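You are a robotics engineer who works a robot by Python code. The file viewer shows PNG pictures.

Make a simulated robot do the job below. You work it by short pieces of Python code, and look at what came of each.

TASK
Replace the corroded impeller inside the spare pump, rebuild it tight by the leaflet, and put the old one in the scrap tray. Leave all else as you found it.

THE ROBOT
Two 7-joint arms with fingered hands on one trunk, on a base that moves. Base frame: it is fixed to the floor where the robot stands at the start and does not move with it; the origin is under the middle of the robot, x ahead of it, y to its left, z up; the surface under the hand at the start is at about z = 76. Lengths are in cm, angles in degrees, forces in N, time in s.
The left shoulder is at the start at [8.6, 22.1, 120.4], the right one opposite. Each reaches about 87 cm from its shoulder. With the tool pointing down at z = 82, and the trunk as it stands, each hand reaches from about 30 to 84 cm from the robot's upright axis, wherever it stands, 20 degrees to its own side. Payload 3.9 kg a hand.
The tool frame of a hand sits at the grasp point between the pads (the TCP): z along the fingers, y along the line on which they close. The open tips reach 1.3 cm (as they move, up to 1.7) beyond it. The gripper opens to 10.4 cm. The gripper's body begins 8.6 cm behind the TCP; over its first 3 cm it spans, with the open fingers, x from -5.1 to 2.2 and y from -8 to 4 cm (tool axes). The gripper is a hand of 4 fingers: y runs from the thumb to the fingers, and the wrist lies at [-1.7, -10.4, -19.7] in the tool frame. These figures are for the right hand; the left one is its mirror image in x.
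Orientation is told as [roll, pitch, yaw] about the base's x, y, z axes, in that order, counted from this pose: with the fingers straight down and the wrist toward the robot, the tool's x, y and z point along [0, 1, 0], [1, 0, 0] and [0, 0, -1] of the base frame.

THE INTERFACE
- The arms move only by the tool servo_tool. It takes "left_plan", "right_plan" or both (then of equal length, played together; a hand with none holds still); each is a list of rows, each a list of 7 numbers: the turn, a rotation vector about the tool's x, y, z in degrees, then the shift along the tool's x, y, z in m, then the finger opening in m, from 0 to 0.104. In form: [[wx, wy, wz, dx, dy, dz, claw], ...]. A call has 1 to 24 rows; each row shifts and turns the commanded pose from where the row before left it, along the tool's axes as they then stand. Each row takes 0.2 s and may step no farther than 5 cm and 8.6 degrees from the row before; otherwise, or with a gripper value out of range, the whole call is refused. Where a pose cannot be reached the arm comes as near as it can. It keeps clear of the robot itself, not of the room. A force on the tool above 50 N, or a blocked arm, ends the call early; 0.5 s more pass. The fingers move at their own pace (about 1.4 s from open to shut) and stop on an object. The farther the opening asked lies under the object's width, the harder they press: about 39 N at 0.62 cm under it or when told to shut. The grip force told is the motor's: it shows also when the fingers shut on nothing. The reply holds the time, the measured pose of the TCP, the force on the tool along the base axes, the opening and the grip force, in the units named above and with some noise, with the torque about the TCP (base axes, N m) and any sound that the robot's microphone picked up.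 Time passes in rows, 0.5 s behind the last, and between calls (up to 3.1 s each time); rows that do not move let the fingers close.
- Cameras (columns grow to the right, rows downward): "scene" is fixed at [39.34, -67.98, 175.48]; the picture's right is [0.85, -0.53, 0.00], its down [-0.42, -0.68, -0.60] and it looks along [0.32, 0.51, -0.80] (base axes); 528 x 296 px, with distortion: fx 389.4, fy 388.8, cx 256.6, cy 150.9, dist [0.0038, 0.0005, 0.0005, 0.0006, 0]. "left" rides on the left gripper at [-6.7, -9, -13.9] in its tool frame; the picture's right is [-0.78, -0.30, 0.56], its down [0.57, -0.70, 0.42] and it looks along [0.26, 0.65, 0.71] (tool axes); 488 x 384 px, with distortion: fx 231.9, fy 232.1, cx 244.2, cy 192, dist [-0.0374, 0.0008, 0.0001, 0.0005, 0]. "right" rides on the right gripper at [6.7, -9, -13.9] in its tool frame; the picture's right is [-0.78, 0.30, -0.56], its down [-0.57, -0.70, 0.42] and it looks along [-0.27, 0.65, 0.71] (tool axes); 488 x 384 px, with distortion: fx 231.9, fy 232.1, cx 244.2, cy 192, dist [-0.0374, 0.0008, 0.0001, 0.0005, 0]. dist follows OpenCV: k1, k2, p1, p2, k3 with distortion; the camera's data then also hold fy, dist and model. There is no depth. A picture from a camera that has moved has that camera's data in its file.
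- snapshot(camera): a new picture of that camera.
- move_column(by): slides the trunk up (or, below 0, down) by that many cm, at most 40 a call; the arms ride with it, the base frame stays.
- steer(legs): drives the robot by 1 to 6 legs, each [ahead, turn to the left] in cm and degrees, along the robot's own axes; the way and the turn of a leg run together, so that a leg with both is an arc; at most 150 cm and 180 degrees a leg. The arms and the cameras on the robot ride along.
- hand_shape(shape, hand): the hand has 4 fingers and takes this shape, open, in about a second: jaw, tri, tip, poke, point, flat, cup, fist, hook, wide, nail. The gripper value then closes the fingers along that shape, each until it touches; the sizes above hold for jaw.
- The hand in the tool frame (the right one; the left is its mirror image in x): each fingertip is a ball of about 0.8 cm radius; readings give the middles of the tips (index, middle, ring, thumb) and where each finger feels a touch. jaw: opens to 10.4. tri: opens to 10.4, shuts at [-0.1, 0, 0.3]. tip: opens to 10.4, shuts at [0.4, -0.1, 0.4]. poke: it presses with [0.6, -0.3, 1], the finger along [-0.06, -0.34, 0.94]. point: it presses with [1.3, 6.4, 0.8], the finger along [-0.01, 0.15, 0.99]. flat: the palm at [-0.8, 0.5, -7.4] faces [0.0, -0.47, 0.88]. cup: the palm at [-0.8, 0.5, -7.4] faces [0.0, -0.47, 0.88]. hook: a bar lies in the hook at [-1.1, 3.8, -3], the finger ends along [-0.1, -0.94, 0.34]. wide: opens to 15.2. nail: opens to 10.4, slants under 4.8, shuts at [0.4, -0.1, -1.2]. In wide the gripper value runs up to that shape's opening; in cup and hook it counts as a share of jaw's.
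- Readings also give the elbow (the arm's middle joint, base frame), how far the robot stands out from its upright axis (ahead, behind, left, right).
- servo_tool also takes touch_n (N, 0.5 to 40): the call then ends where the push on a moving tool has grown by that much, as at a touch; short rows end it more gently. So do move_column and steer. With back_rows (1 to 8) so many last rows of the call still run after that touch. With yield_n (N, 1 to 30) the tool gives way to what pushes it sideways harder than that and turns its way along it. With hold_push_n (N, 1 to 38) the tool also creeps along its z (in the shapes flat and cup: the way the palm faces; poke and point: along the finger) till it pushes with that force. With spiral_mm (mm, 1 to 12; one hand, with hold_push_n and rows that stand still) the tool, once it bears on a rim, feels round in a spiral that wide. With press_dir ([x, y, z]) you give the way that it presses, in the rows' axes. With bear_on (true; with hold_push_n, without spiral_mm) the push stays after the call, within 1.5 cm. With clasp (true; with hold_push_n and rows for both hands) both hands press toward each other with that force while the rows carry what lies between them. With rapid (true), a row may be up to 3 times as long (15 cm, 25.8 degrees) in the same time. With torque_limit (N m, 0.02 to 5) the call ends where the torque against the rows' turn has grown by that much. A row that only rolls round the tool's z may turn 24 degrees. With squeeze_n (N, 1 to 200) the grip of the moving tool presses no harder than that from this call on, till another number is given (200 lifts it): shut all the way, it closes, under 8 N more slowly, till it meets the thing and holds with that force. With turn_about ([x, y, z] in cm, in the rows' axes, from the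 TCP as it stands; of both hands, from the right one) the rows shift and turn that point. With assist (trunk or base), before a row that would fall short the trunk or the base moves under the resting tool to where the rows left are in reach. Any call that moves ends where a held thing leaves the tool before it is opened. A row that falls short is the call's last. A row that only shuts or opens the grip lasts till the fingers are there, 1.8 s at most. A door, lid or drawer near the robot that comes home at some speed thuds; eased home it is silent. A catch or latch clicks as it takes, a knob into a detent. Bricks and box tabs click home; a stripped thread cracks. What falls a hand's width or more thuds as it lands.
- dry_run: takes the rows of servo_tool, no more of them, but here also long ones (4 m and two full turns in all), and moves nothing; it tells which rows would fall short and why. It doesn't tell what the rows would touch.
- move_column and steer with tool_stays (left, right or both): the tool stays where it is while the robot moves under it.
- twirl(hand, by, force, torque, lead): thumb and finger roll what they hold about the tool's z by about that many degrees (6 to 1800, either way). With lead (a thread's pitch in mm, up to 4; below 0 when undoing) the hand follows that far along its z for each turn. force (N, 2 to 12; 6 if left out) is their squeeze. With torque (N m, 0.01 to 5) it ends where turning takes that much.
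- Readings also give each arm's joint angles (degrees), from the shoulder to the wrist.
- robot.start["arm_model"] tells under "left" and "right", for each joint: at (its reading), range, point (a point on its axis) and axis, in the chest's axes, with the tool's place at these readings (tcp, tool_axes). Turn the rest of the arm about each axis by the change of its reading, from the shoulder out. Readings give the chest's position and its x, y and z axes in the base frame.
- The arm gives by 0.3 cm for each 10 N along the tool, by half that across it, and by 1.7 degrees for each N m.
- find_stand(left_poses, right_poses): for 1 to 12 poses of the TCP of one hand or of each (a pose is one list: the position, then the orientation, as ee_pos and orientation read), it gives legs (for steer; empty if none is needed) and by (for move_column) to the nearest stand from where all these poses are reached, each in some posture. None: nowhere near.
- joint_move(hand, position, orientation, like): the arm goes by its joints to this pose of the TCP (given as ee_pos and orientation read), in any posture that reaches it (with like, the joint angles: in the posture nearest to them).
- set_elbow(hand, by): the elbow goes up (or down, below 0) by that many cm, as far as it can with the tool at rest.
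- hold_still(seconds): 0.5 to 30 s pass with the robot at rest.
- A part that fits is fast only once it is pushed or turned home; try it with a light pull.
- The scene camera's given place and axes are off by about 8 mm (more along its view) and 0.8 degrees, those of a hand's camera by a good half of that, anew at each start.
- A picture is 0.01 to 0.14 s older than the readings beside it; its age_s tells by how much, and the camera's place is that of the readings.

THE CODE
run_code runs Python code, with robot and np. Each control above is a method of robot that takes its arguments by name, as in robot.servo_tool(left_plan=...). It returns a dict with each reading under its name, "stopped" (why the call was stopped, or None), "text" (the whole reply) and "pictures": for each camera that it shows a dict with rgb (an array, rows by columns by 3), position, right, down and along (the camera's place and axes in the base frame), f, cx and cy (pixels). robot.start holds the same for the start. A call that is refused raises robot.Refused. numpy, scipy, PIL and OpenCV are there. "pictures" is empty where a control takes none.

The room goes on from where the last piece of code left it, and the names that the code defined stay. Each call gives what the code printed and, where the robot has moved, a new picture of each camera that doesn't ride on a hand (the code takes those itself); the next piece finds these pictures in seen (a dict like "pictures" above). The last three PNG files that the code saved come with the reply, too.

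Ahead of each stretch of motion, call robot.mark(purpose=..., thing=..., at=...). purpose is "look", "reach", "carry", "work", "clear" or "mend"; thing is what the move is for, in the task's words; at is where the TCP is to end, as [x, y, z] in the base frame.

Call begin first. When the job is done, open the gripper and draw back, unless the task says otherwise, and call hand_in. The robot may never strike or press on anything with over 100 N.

Request:
begin()

```text
The code runs in /workdir/runs/start0.
time: 0.0
left_ee_pos: [52.35, 16.43, 116.32]
left_orientation: [0.0, 0.0, 0.0]
left_wrist_force: [-0.4, -0.3, 0.3]
left_wrist_torque: [-0.01, -0.01, 0.05]
left_grip_width: 10.38
left_gripper_force: 0.1
left_shape: jaw
left_fingertips: [[-1.22, 5.95, 0.25], [1.1, 5.96, 0.35], [3.46, 5.98, 0.0], [0.02, -6.03, 0.11]]
left_joint angles: [49.5, 47.4, -17.7, 129.3, 51.5, -115.2, 55.6]
left_elbow: [29.58, 39.4, 110.83]
right_ee_pos: [50.11, -34.84, 117.41]
right_orientation: [0.0, 0.0, 0.0]
right_wrist_force: [-0.2, 0.6, -0.2]
right_wrist_torque: [0.0, -0.01, 0.01]
right_grip_width: 10.36
right_gripper_force: 0.1
right_shape: jaw
right_fingertips: [[1.24, 5.94, 0.35], [-1.08, 6.01, 0.49], [-3.49, 5.99, 0.01], [0.02, -5.97, 0.07]]
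right_joint angles: [30.0, 129.5, -16.6, 127.1, 108.7, -50.1, 36.1]
right_elbow: [5.33, -45.08, 137.7]
trunk travel left (down, up): [-65.0, 29.0]
robot x, y, heading: [0.35, -0.15, -0.2]
stands out: [60.1, 23.5, 47.2, 53.0]
chest position: [-0.01, 0.09, 119.79]
chest axes: [[1.0, 0.0, -0.0002], [0.0, 1.0, 0.0], [0.0002, 0.0, 1.0]]
at 0 s; pictures: scene
```

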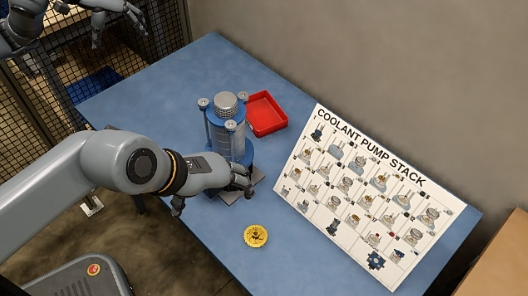

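```python
from PIL import Image
import cv2, json
print(robot.start.keys())
def save(p,name,s=2):
    im=Image.fromarray(np.array(p['rgb']).astype(np.uint8))
    im=im.resize((int(im.width*s),int(im.height*s)),Image.LANCZOS); im.save(name)
def snap(c):
    r=robot.snapshot(camera=c)
    return r['pictures'][c]
P={}
for c in ['scene','left','right']:
    P[c]=snap(c)
    print(c,{k:v for k,v in P[c].items() if k!='rgb'})
save(P['scene'],'scene.png',3);save(P['left'],'left.png');save(P['right'],'right.png')
print(robot.start['arm_model'])
```

```text
dict_keys(['stopped', 'text', 'time', 'left_ee_pos', 'left_orientation', 'left_wrist_force', 'left_wrist_torque', 'left_grip_width', 'left_gripper_force', 'left_shape', 'left_fingertips', 'left_joint angles', 'left_elbow', 'right_ee_pos', 'right_orientation', 'right_wrist_force', 'right_wrist_torque', 'right_grip_width', 'right_gripper_force', 'right_shape', 'right_fingertips', 'right_joint angles', 'right_elbow', 'trunk travel left (down, up)', 'robot x, y, heading', 'stands out', 'chest position', 'chest axes', 'pictures', 'arm_model'])
scene {'position': array([ 39.34, -67.98, 175.48]), 'right': array([ 0.8487, -0.5288,  0.    ]), 'down': array([-0.4229, -0.6787, -0.6004]), 'along': array([ 0.3175,  0.5096, -0.7997]), 'f': 389.4, 'cx': 256.6, 'cy': 150.9, 'fy': 388.8, 'dist': array([0.0038, 0.0005, 0.0005, 0.0006, 0.    ]), 'model': 'radial', 'age_s': 0.1}
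left {'position': array([ 43.38,   9.88, 130.15]), 'right': array([-0.2962, -0.7753, -0.558 ]), 'down': array([-0.7006,  0.5734, -0.4249]), 'along': array([ 0.6493,  0.265 , -0.7129]), 'f': 231.9, 'cx': 244.2, 'cy': 192.0, 'fy': 232.1, 'dist': array([-0.0374,  0.0008,  0.0001,  0.0005,  0.    ]), 'model': 'radial', 'age_s': 0.033}
right {'position': array([ 41.11, -28.07, 131.44]), 'right': array([ 0.2958, -0.7752,  0.5581]), 'down': array([-0.7011, -0.573 , -0.4244]), 'along': array([ 0.6488, -0.2658, -0.713 ]), 'f': 231.9, 'cx': 244.2, 'cy': 192.0, 'fy': 232.1, 'dist': array([-0.0374,  0.0008,  0.0001,  0.0005,  0.    ]), 'model': 'radial', 'age_s': 0.034}
{'left': {'at': [49.48, 47.39, -17.69, 129.3, 51.53, -115.17, 55.57], 'range': [[-66.0, 170.0], [-23.0, 147.0], [-147.0, 147.0], [2.0, 144.0], [-164.0, 164.0], [-115.0, 115.0], [-172.0, 172.0]], 'point': [[6.98, 15.36, 0.01], [8.54, 22.1, 0.69], [14.24, 27.71, -2.67], [29.73, 39.49, -8.97], [34.3, 32.02, -1.82], [41.89, 18.2, 16.24], [45.2, 18.2, 11.85]], 'axis': [[0.0, -0.9554, -0.2955], [0.6497, -0.2246, 0.7263], [-0.657, -0.6465, 0.3878], [0.1669, -0.6264, -0.7614], [-0.1527, 0.7465, -0.6476], [-0.6587, -0.5654, -0.4964], [-0.6019, 0.0001, 0.7986]], 'slides': [False, False, False, False, False, False, False], 'tcp': [52.34, 16.52, -3.41], 'tool_axes': [[0.0001, 1.0, 0.0], [1.0, -0.0001, 0.0001], [0.0001, 0.0, -1.0]]}, 'right': {'at': [30.02, 129.51, -16.56, 127.15, 108.73, -50.15, 36.06], 'range': [[-66.0, 170.0], [-23.0, 147.0], [-147.0, 147.0], [2.0, 144.0], [-164.0, 164.0], [-115.0, 115.0], [-172.0, 172.0]], 'point': [[6.98, -15.35, 0.01], [8.01, -22.22, 0.27], [6.36, -29.04, 5.37], [5.38, -45.05, 18.07], [16.27, -42.04, 18.46], [39.59, -36.55, 17.44], [42.9, -36.55, 13.05]], 'axis': [[0.0, -0.9553, 0.2956], [-0.8658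, -0.1479, -0.4781], [-0.1901, -0.7865, 0.5876], [-0.1969, 0.6169, 0.762], [0.8815, 0.4517, -0.1379], [0.4697, -0.8085, 0.3545], [0.6022, -0.0002, -0.7984]], 'slides': [False, False, False, False, False, False, False], 'tcp': [50.04, -34.87, -2.21], 'tool_axes': [[0.0003, 1.0, 0.0], [1.0, -0.0003, 0.0004], [0.0004, 0.0, -1.0]]}}
at 0 s; pictures: scene.png, left.png, right.png
```

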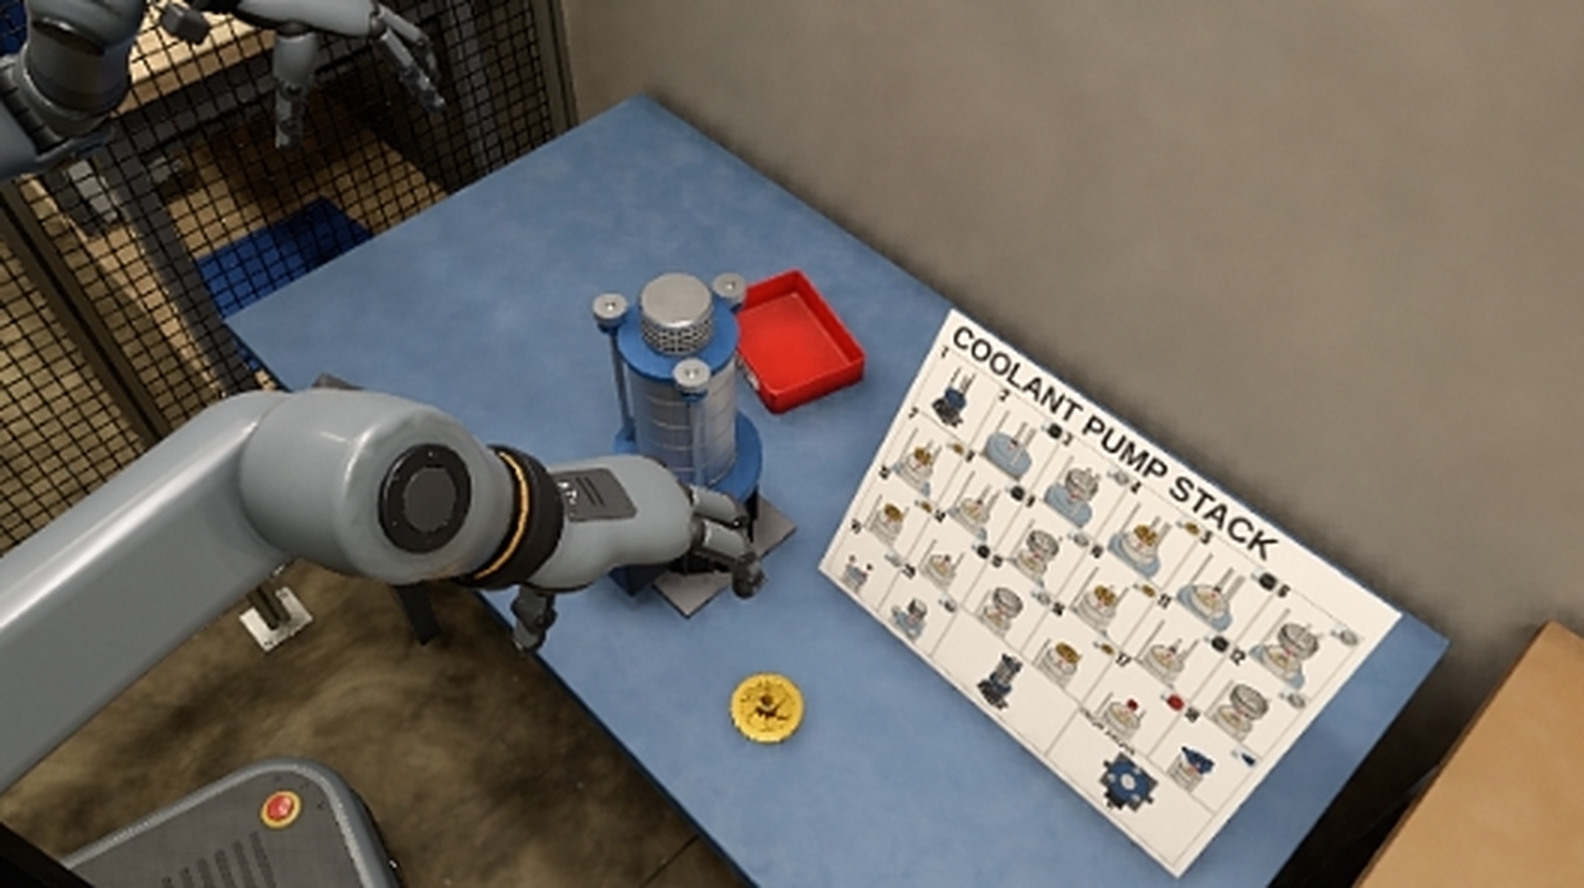

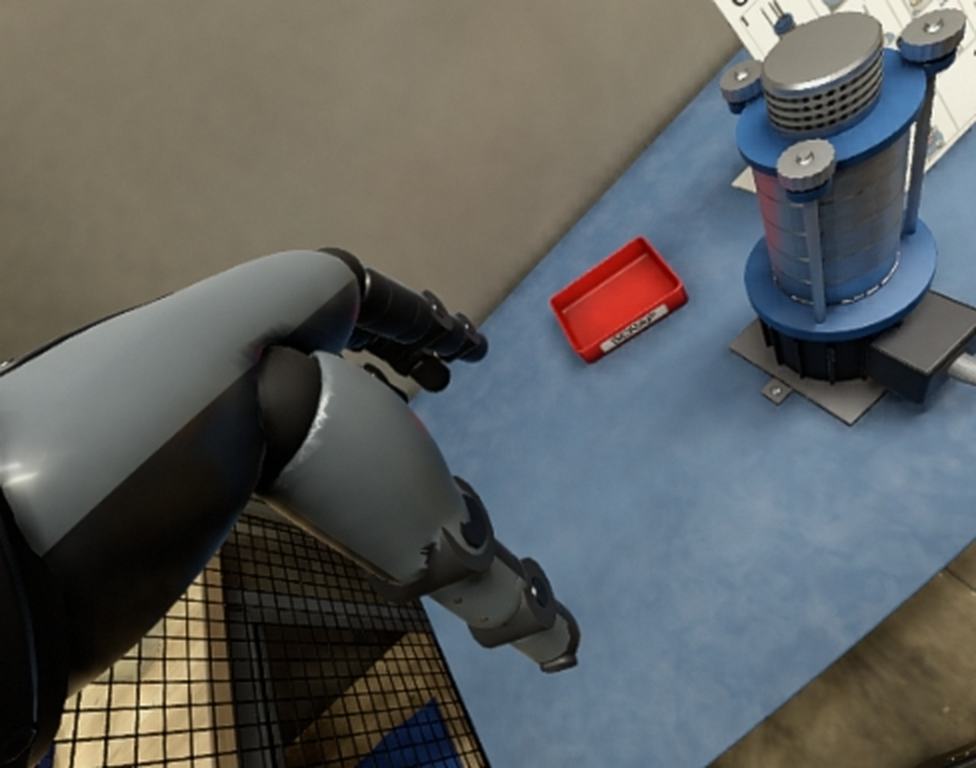

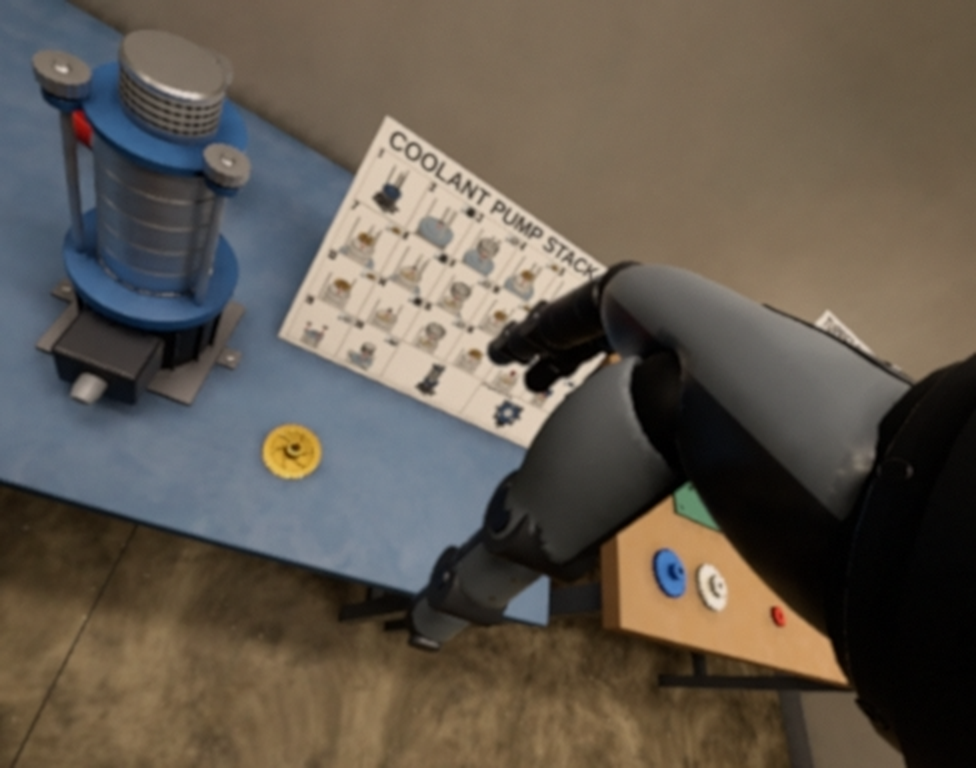

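```python
def avg(c,n=6):
    ps=[snap(c) for i in range(n)]
    p=dict(ps[-1]); p['rgb']=np.mean([np.array(q['rgb'],float) for q in ps],0); return p
def crop(p,box,name,s=6):
    im=Image.fromarray(np.clip(np.array(p['rgb']),0,255).astype(np.uint8)).crop(box)
    im=im.resize((int(im.width*s),int(im.height*s)),Image.BICUBIC); im.save(name); return im
def K(p): return np.array([[p['f'],0,p['cx']],[0,p.get('fy',p['f']),p['cy']],[0,0,1.]])
def ray(p,u,v):
    x=cv2.undistortPoints(np.array([[[u,v]]],float),K(p),np.array(p['dist'],float))[0,0]
    d=x[0]*np.array(p['right'])+x[1]*np.array(p['down'])+np.array(p['along']); return np.array(p['position'],float),d/np.linalg.norm(d)
def onz(p,u,v,z):
    o,d=ray(p,u,v); return o+d*(z-o[2])/d[2]
def proj(p,X):
    X=np.atleast_2d(np.array(X,float))-np.array(p['position'])
    R=np.array([p['right'],p['down'],p['along']]); Y=X@R.T
    return cv2.projectPoints(Y,np.zeros(3),np.zeros(3),K(p),np.array(p['dist'],float))[0][:,0]
def tri(obs):
    A=np.zeros((3,3));b=np.zeros(3);rs=[]
    for p,u,v in obs:
        o,d=ray(p,u,v);M=np.eye(3)-np.outer(d,d);A+=M;b+=M@o;rs.append((o,M))
    X=np.linalg.solve(A,b); return X.round(2),[round(float(np.linalg.norm(M@(X-o))),2) for o,M in rs]
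P0={c:avg(c,10) for c in ['scene','left','right']}
S,L,R=P0['scene'],P0['left'],P0['right']
crop(S,(265,95,475,296),'a.png',7)
crop(L,(350,0,488,220),'b.png',5)
crop(R,(0,0,180,260),'c.png',5)
print('nut near-left',tri([(S,610/3,305/3),(L,806/2,160/2),(R,62/2,70/2)]))
print('nut near-right',tri([(S,692/3,374/3),(L,934/2,31/2),(R,227/2,163/2)]))
print('nut far',tri([(S,730/3,285/3),(L,741/2,76/2)]))
print('cap',tri([(S,677/3,297/3),(L,823/2,52/2),(R,174/2,63/2)]))
print('imp',tri([(S,767/3,708/3),(R,292/2,451/2)]))
for n,(u,v) in dict(tl=(952,310),bl=(820,568),br=(1178,876),tr=(1400,612)).items(): print(n,onz(S,u/3,v/3,76))
print(tri([(S,952/3,310/3),(R,387/2,116/2)]),tri([(S,820/3,568/3),(R,279/2,335/2)]))
for u,v in [(643,95),(228,320),(1448,642),(750,885)]: print('table',onz(S,u/3,v/3,76))
for u,v in [(795,270),(865,355),(780,395)]: print('tray',onz(S,u/3,v/3,79))
```

```text
nut near-left (array([ 63.57,  -4.73, 106.9 ]), [0.09, 0.23, 0.19])
nut near-right (array([ 65.61, -14.47, 106.91]), [0.15, 0.28, 0.17])
nut far (array([ 73.17,  -7.71, 107.03]), [0.3, 0.3])
cap (array([ 67.4 ,  -8.96, 109.37]), [0.1, 0.12, 0.2])
imp (array([ 63.47, -29.22,  76.49]), [0.45, 0.45])
tl [108.0419829    1.90386158  76.        ]
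bl [ 75.4899253  -19.36404778  76.        ]
br [ 84.35499065 -60.2100428   76.        ]
tr [120.2263815  -53.01515703  76.        ]
(array([ 90.02, -16.31, 102.31]), [0.23, 0.23]) (array([ 75.43, -19.57,  77.08]), [0.39, 0.39])
table [96.71965403 57.30561333 76.        ]
table [35.53169967 45.21199473 76.        ]
table [121.48119735 -57.59202265  76.        ]
table [ 53.5989706  -41.95900084  76.        ]
tray [94.30995016 14.67377672 79.        ]
tray [93.67858252 -0.60133153 79.        ]
tray [82.67226665 -0.49896462 79.        ]
at 0 s; pictures: a.png, b.png, c.png
```

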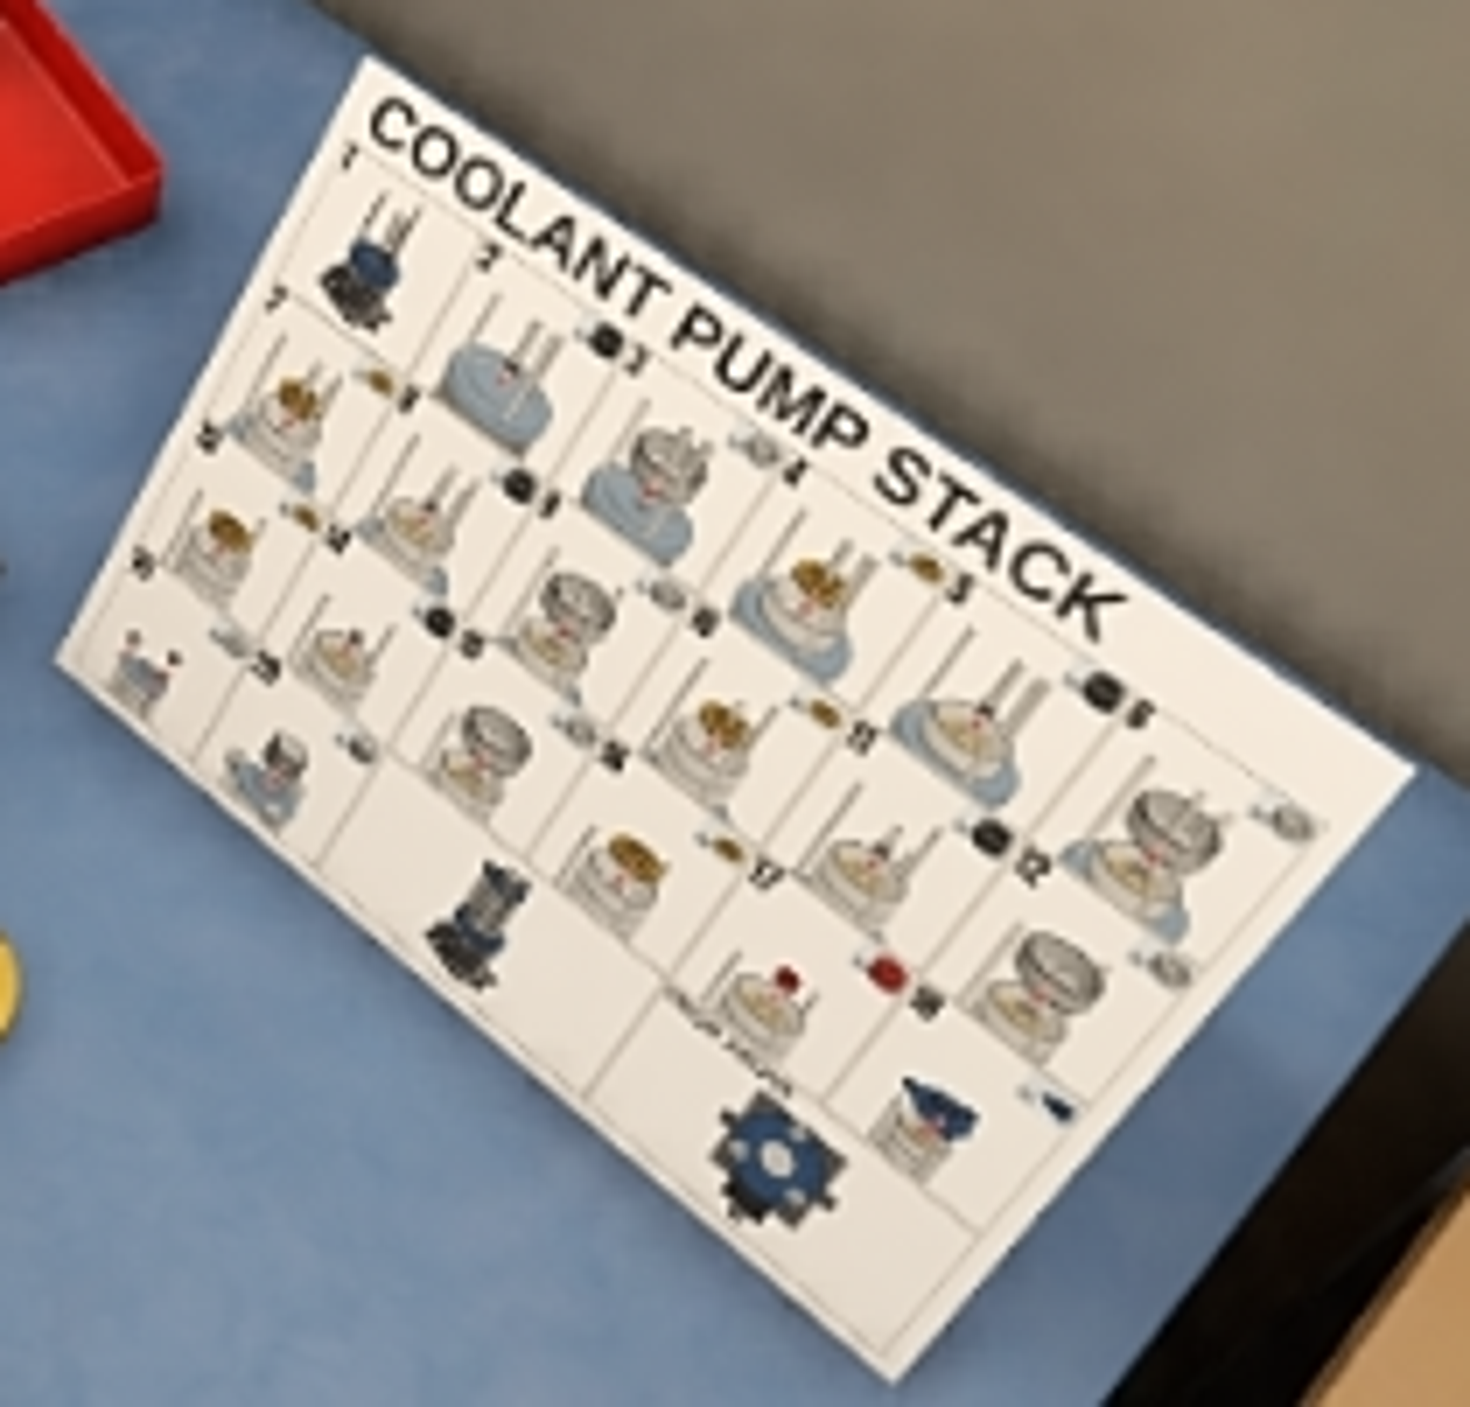

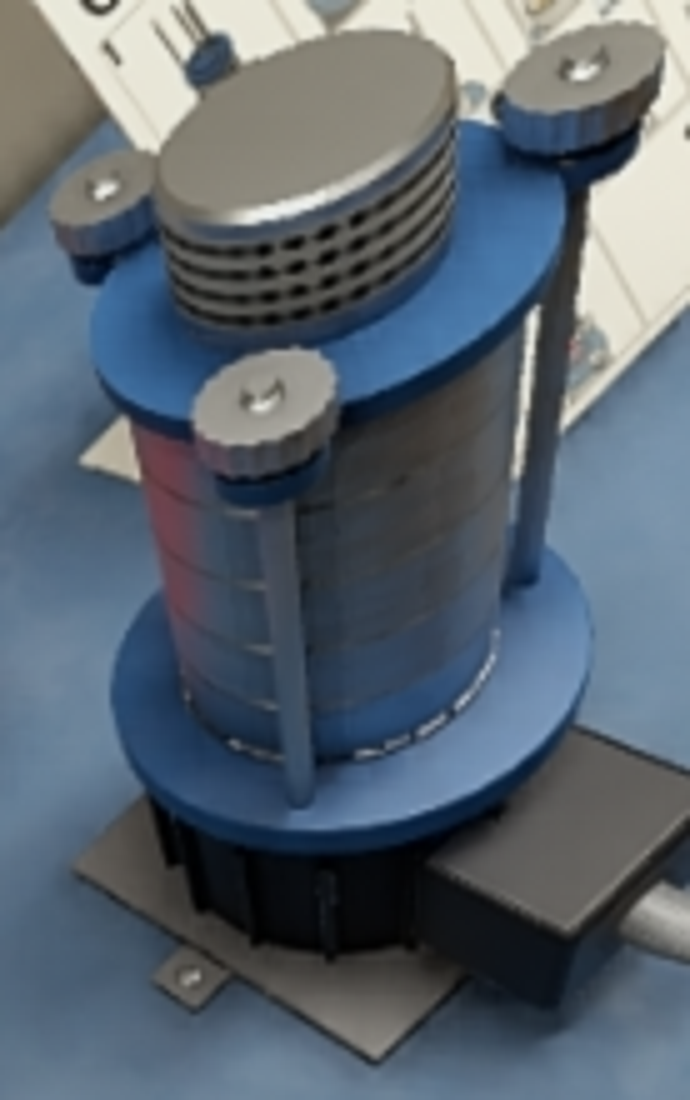

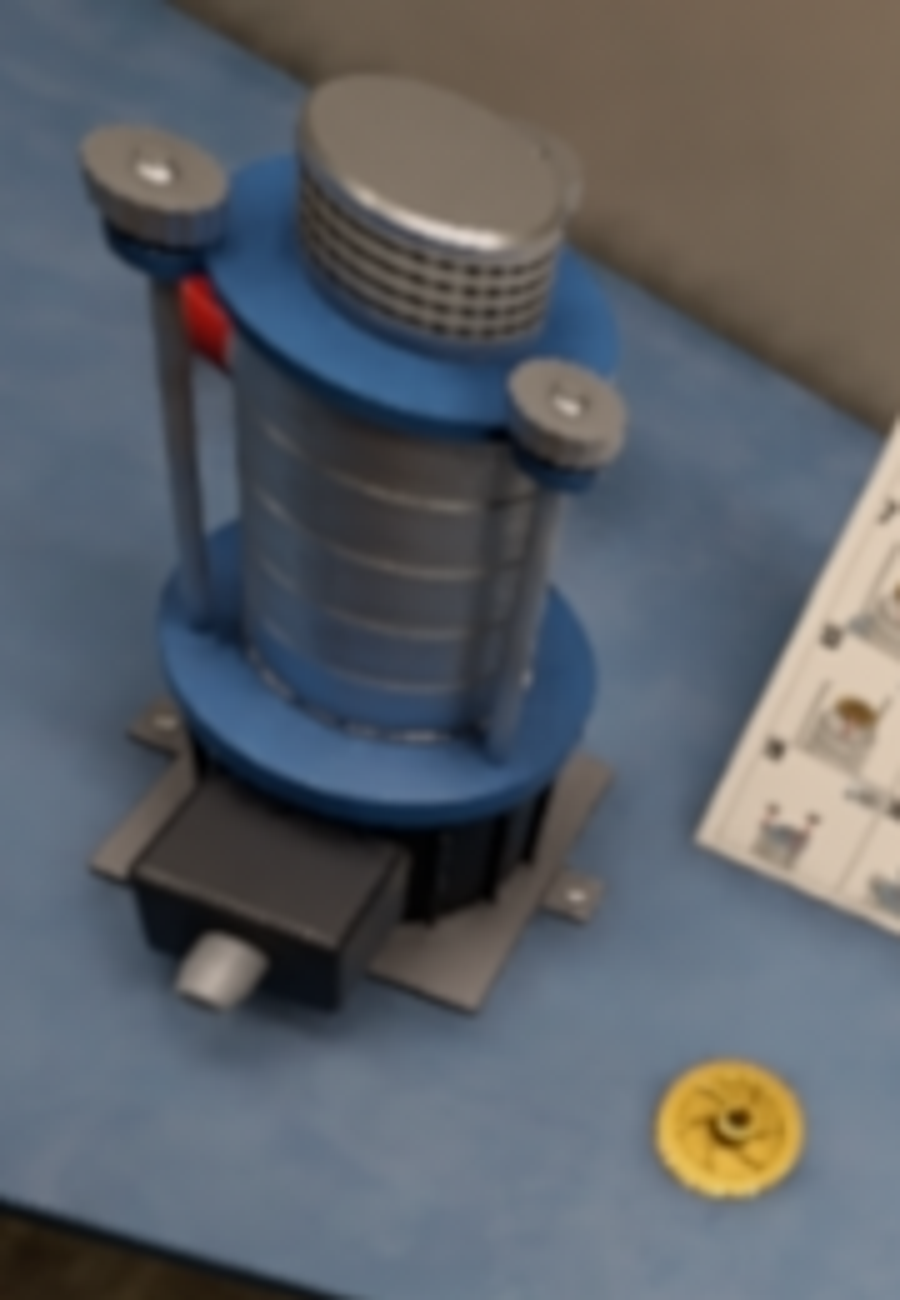

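```python
S=avg('scene',30)
src=np.float32([[265+365/7,95+55/7],[265+1415/7,95+770/7],[265+893/7,95+1387/7],[265+54/7,95+660/7]])-0.5
W,H=1680,1188
M=cv2.getPerspectiveTransform(src,np.float32([[0,0],[W,0],[W,H],[0,H]]))
im=cv2.warpPerspective(S['rgb'].astype(np.float32),M,(W,H),flags=cv2.INTER_LANCZOS4)
Image.fromarray(np.clip(im,0,255).astype(np.uint8)).save('a.png')
crop(S,(185,80,295,215),'b.png',9)
print(robot.start['text'])
```

```text
time: 0.0
left_ee_pos: [52.35, 16.43, 116.32]
left_orientation: [0.0, 0.0, 0.0]
left_wrist_force: [-0.4, -0.3, 0.3]
left_wrist_torque: [-0.01, -0.01, 0.05]
left_grip_width: 10.38
left_gripper_force: 0.1
left_shape: jaw
left_fingertips: [[-1.22, 5.95, 0.25], [1.1, 5.96, 0.35], [3.46, 5.98, 0.0], [0.02, -6.03, 0.11]]
left_joint angles: [49.5, 47.4, -17.7, 129.3, 51.5, -115.2, 55.6]
left_elbow: [29.58, 39.4, 110.83]
right_ee_pos: [50.11, -34.84, 117.41]
right_orientation: [0.0, 0.0, 0.0]
right_wrist_force: [-0.2, 0.6, -0.2]
right_wrist_torque: [0.0, -0.01, 0.01]
right_grip_width: 10.36
right_gripper_force: 0.1
right_shape: jaw
right_fingertips: [[1.24, 5.94, 0.35], [-1.08, 6.01, 0.49], [-3.49, 5.99, 0.01], [0.02, -5.97, 0.07]]
right_joint angles: [30.0, 129.5, -16.6, 127.1, 108.7, -50.1, 36.1]
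right_elbow: [5.33, -45.08, 137.7]
trunk travel left (down, up): [-65.0, 29.0]
robot x, y, heading: [0.35, -0.15, -0.2]
stands out: [60.1, 23.5, 47.2, 53.0]
chest position: [-0.01, 0.09, 119.79]
chest axes: [[1.0, 0.0, -0.0002], [0.0, 1.0, 0.0], [0.0002, 0.0, 1.0]]
at 0 s; pictures: a.png, b.png
```

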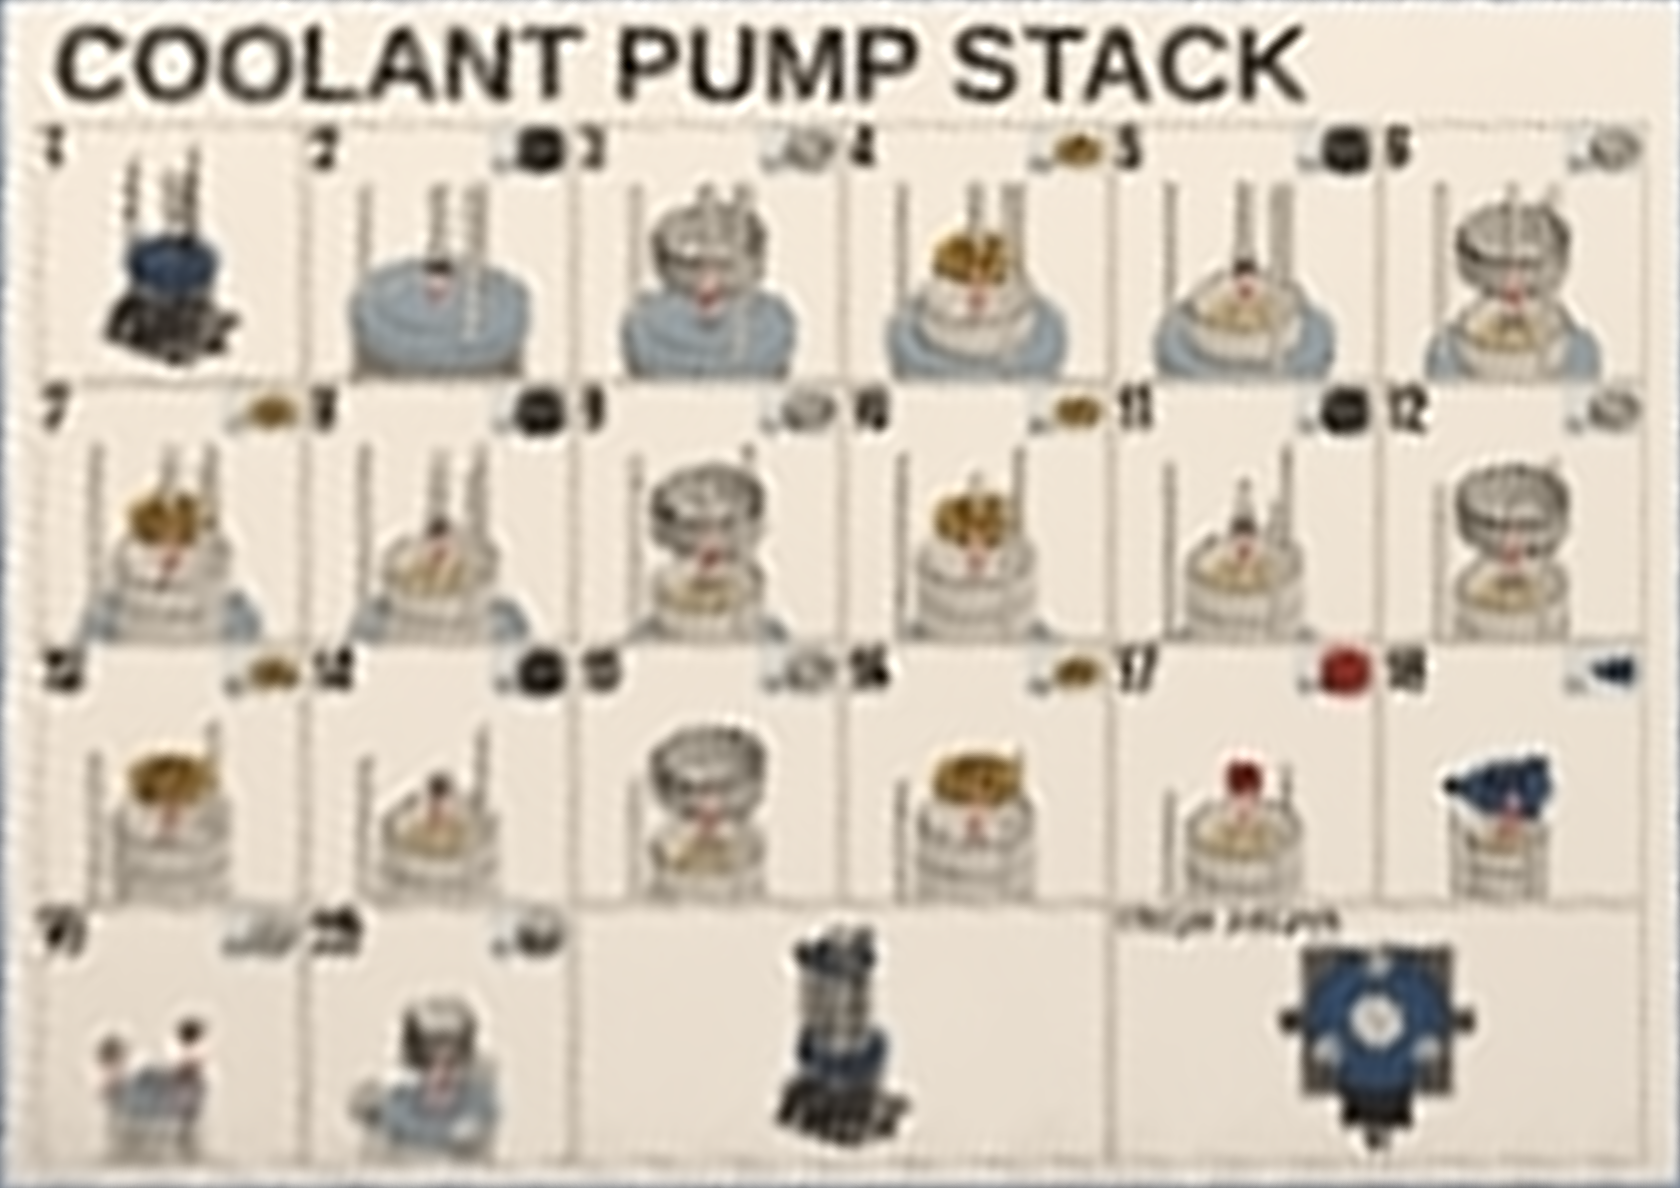

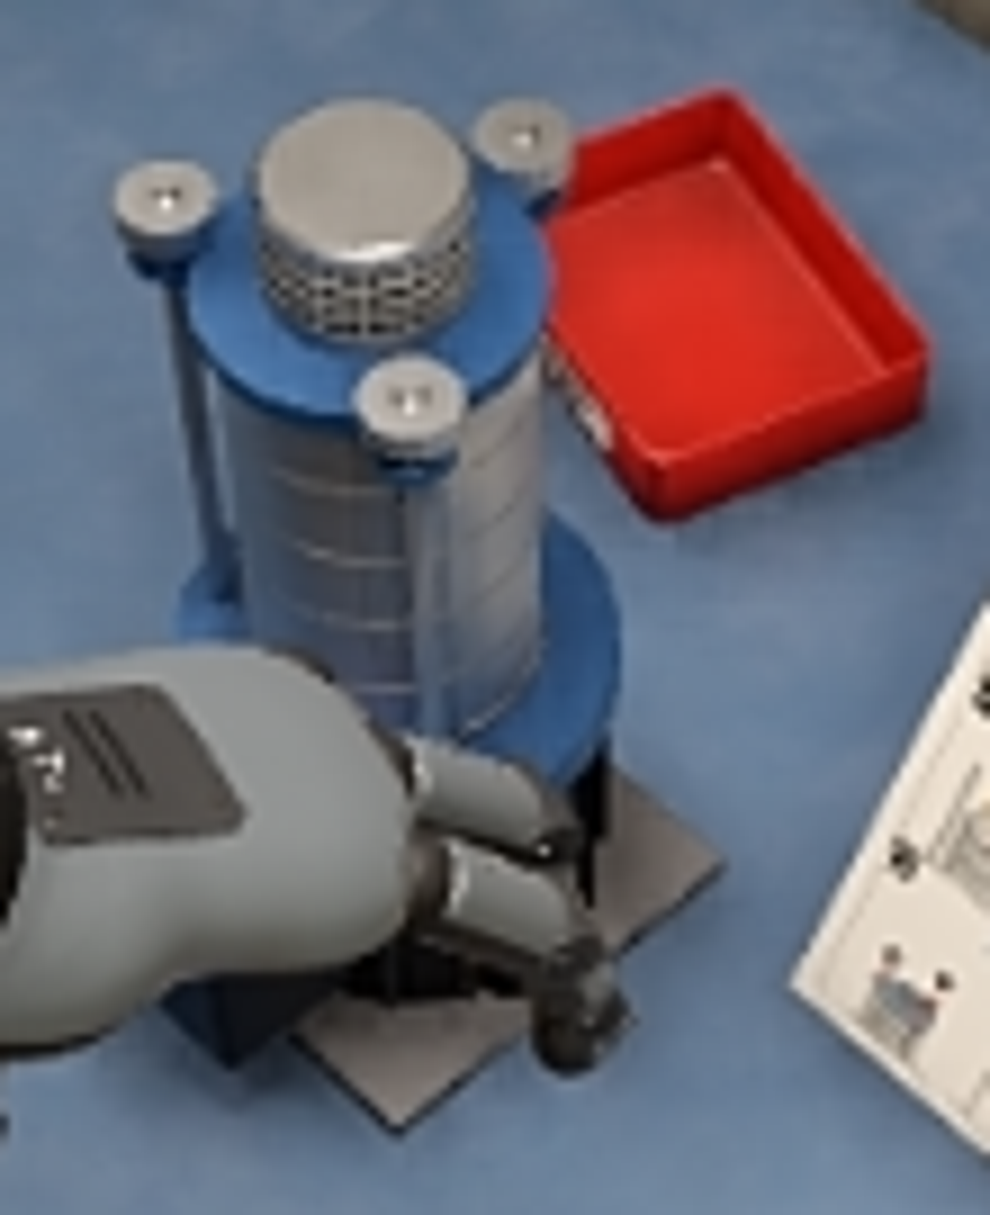

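```python
from scipy.spatial.transform import Rotation as Rot
from PIL import ImageDraw
def circ(c,r,z,n=90):
    t=np.linspace(0,2*np.pi,n); return np.c_[c[0]+r*np.cos(t),c[1]+r*np.sin(t),np.full(n,z)]
def overlay(p,curves,box,name,s=6,grid=False):
    im=Image.fromarray(np.clip(np.array(p['rgb']),0,255).astype(np.uint8)).crop(box)
    im=im.resize((int(im.width*s),int(im.height*s)),Image.BICUBIC); d=ImageDraw.Draw(im)
    cols=['red','lime','yellow','magenta','cyan','orange']
    for i,cv in enumerate(curves):
        uv=(proj(p,cv)+0.5-np.array(box[:2]))*s
        if len(uv)==1:
            x,y=uv[0]; d.line([x-6,y,x+6,y],fill=cols[i%6]); d.line([x,y-6,x,y+6],fill=cols[i%6])
        else:
            for q in uv: d.ellipse([q[0]-1,q[1]-1,q[0]+1,q[1]+1],fill=cols[i%6])
    if name: im.save(name)
    return im
C=np.array([67.45,-8.97])
rods=[C+5.8*np.array([np.cos(a),np.sin(a)]) for a in np.radians([12.2,132.2,252.2])]
cv=[circ(C,2.4,109.4),circ(C,4.2,105.8),circ(C,6.8,90.5),circ(C,4.0,91)]+[circ(r,1.25,107) for r in rods]+[circ((63.47,-29.22),3,76.5)]
overlay(L,cv,(350,0,488,220),'b.png',6);overlay(R,cv,(0,0,180,260),'c.png',5);overlay(S,cv,(185,80,295,255),'a.png',7)
for pose in [[67.4,-9,108,0,0,-18],[67.4,-9,115,0,0,-18],[73.2,-7.7,107,0,0,-18],[60,20,77,0,0,0],[70,30,77,0,0,0],[86.5,8,78,0,-30,0]]:
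    r=robot.find_stand(left_poses=[pose]); print(pose,{k:v for k,v in r.items() if k in('legs','by','text')})
```

```text
[67.4, -9, 108, 0, 0, -18] {'text': 'legs: [[7.5, 0.0]]\nby: 0.0', 'legs': [[7.5, 0.0]], 'by': 0.0}
[67.4, -9, 115, 0, 0, -18] {'text': 'legs: [[7.5, 0.0]]\nby: 0.0', 'legs': [[7.5, 0.0]], 'by': 0.0}
[73.2, -7.7, 107, 0, 0, -18] {'text': 'legs: [[0.0, -45.0], [10.61, 0.0], [0.0, 45.0]]\nby: 0.0', 'legs': [[0.0, -45.0], [10.61, 0.0], [0.0, 45.0]], 'by': 0.0}
[60, 20, 77, 0, 0, 0] {'text': 'legs: []\nby: 0.0', 'legs': [], 'by': 0.0}
[70, 30, 77, 0, 0, 0] {'text': 'legs: [[7.5, 0.0]]\nby: 0.0', 'legs': [[7.5, 0.0]], 'by': 0.0}
[86.5, 8, 78, 0, -30, 0] {'text': 'legs: [[15.0, 0.0]]\nby: -10.0', 'legs': [[15.0, 0.0]], 'by': -10.0}
at 0 s; pictures: scene, b.png, c.png, a.png
```

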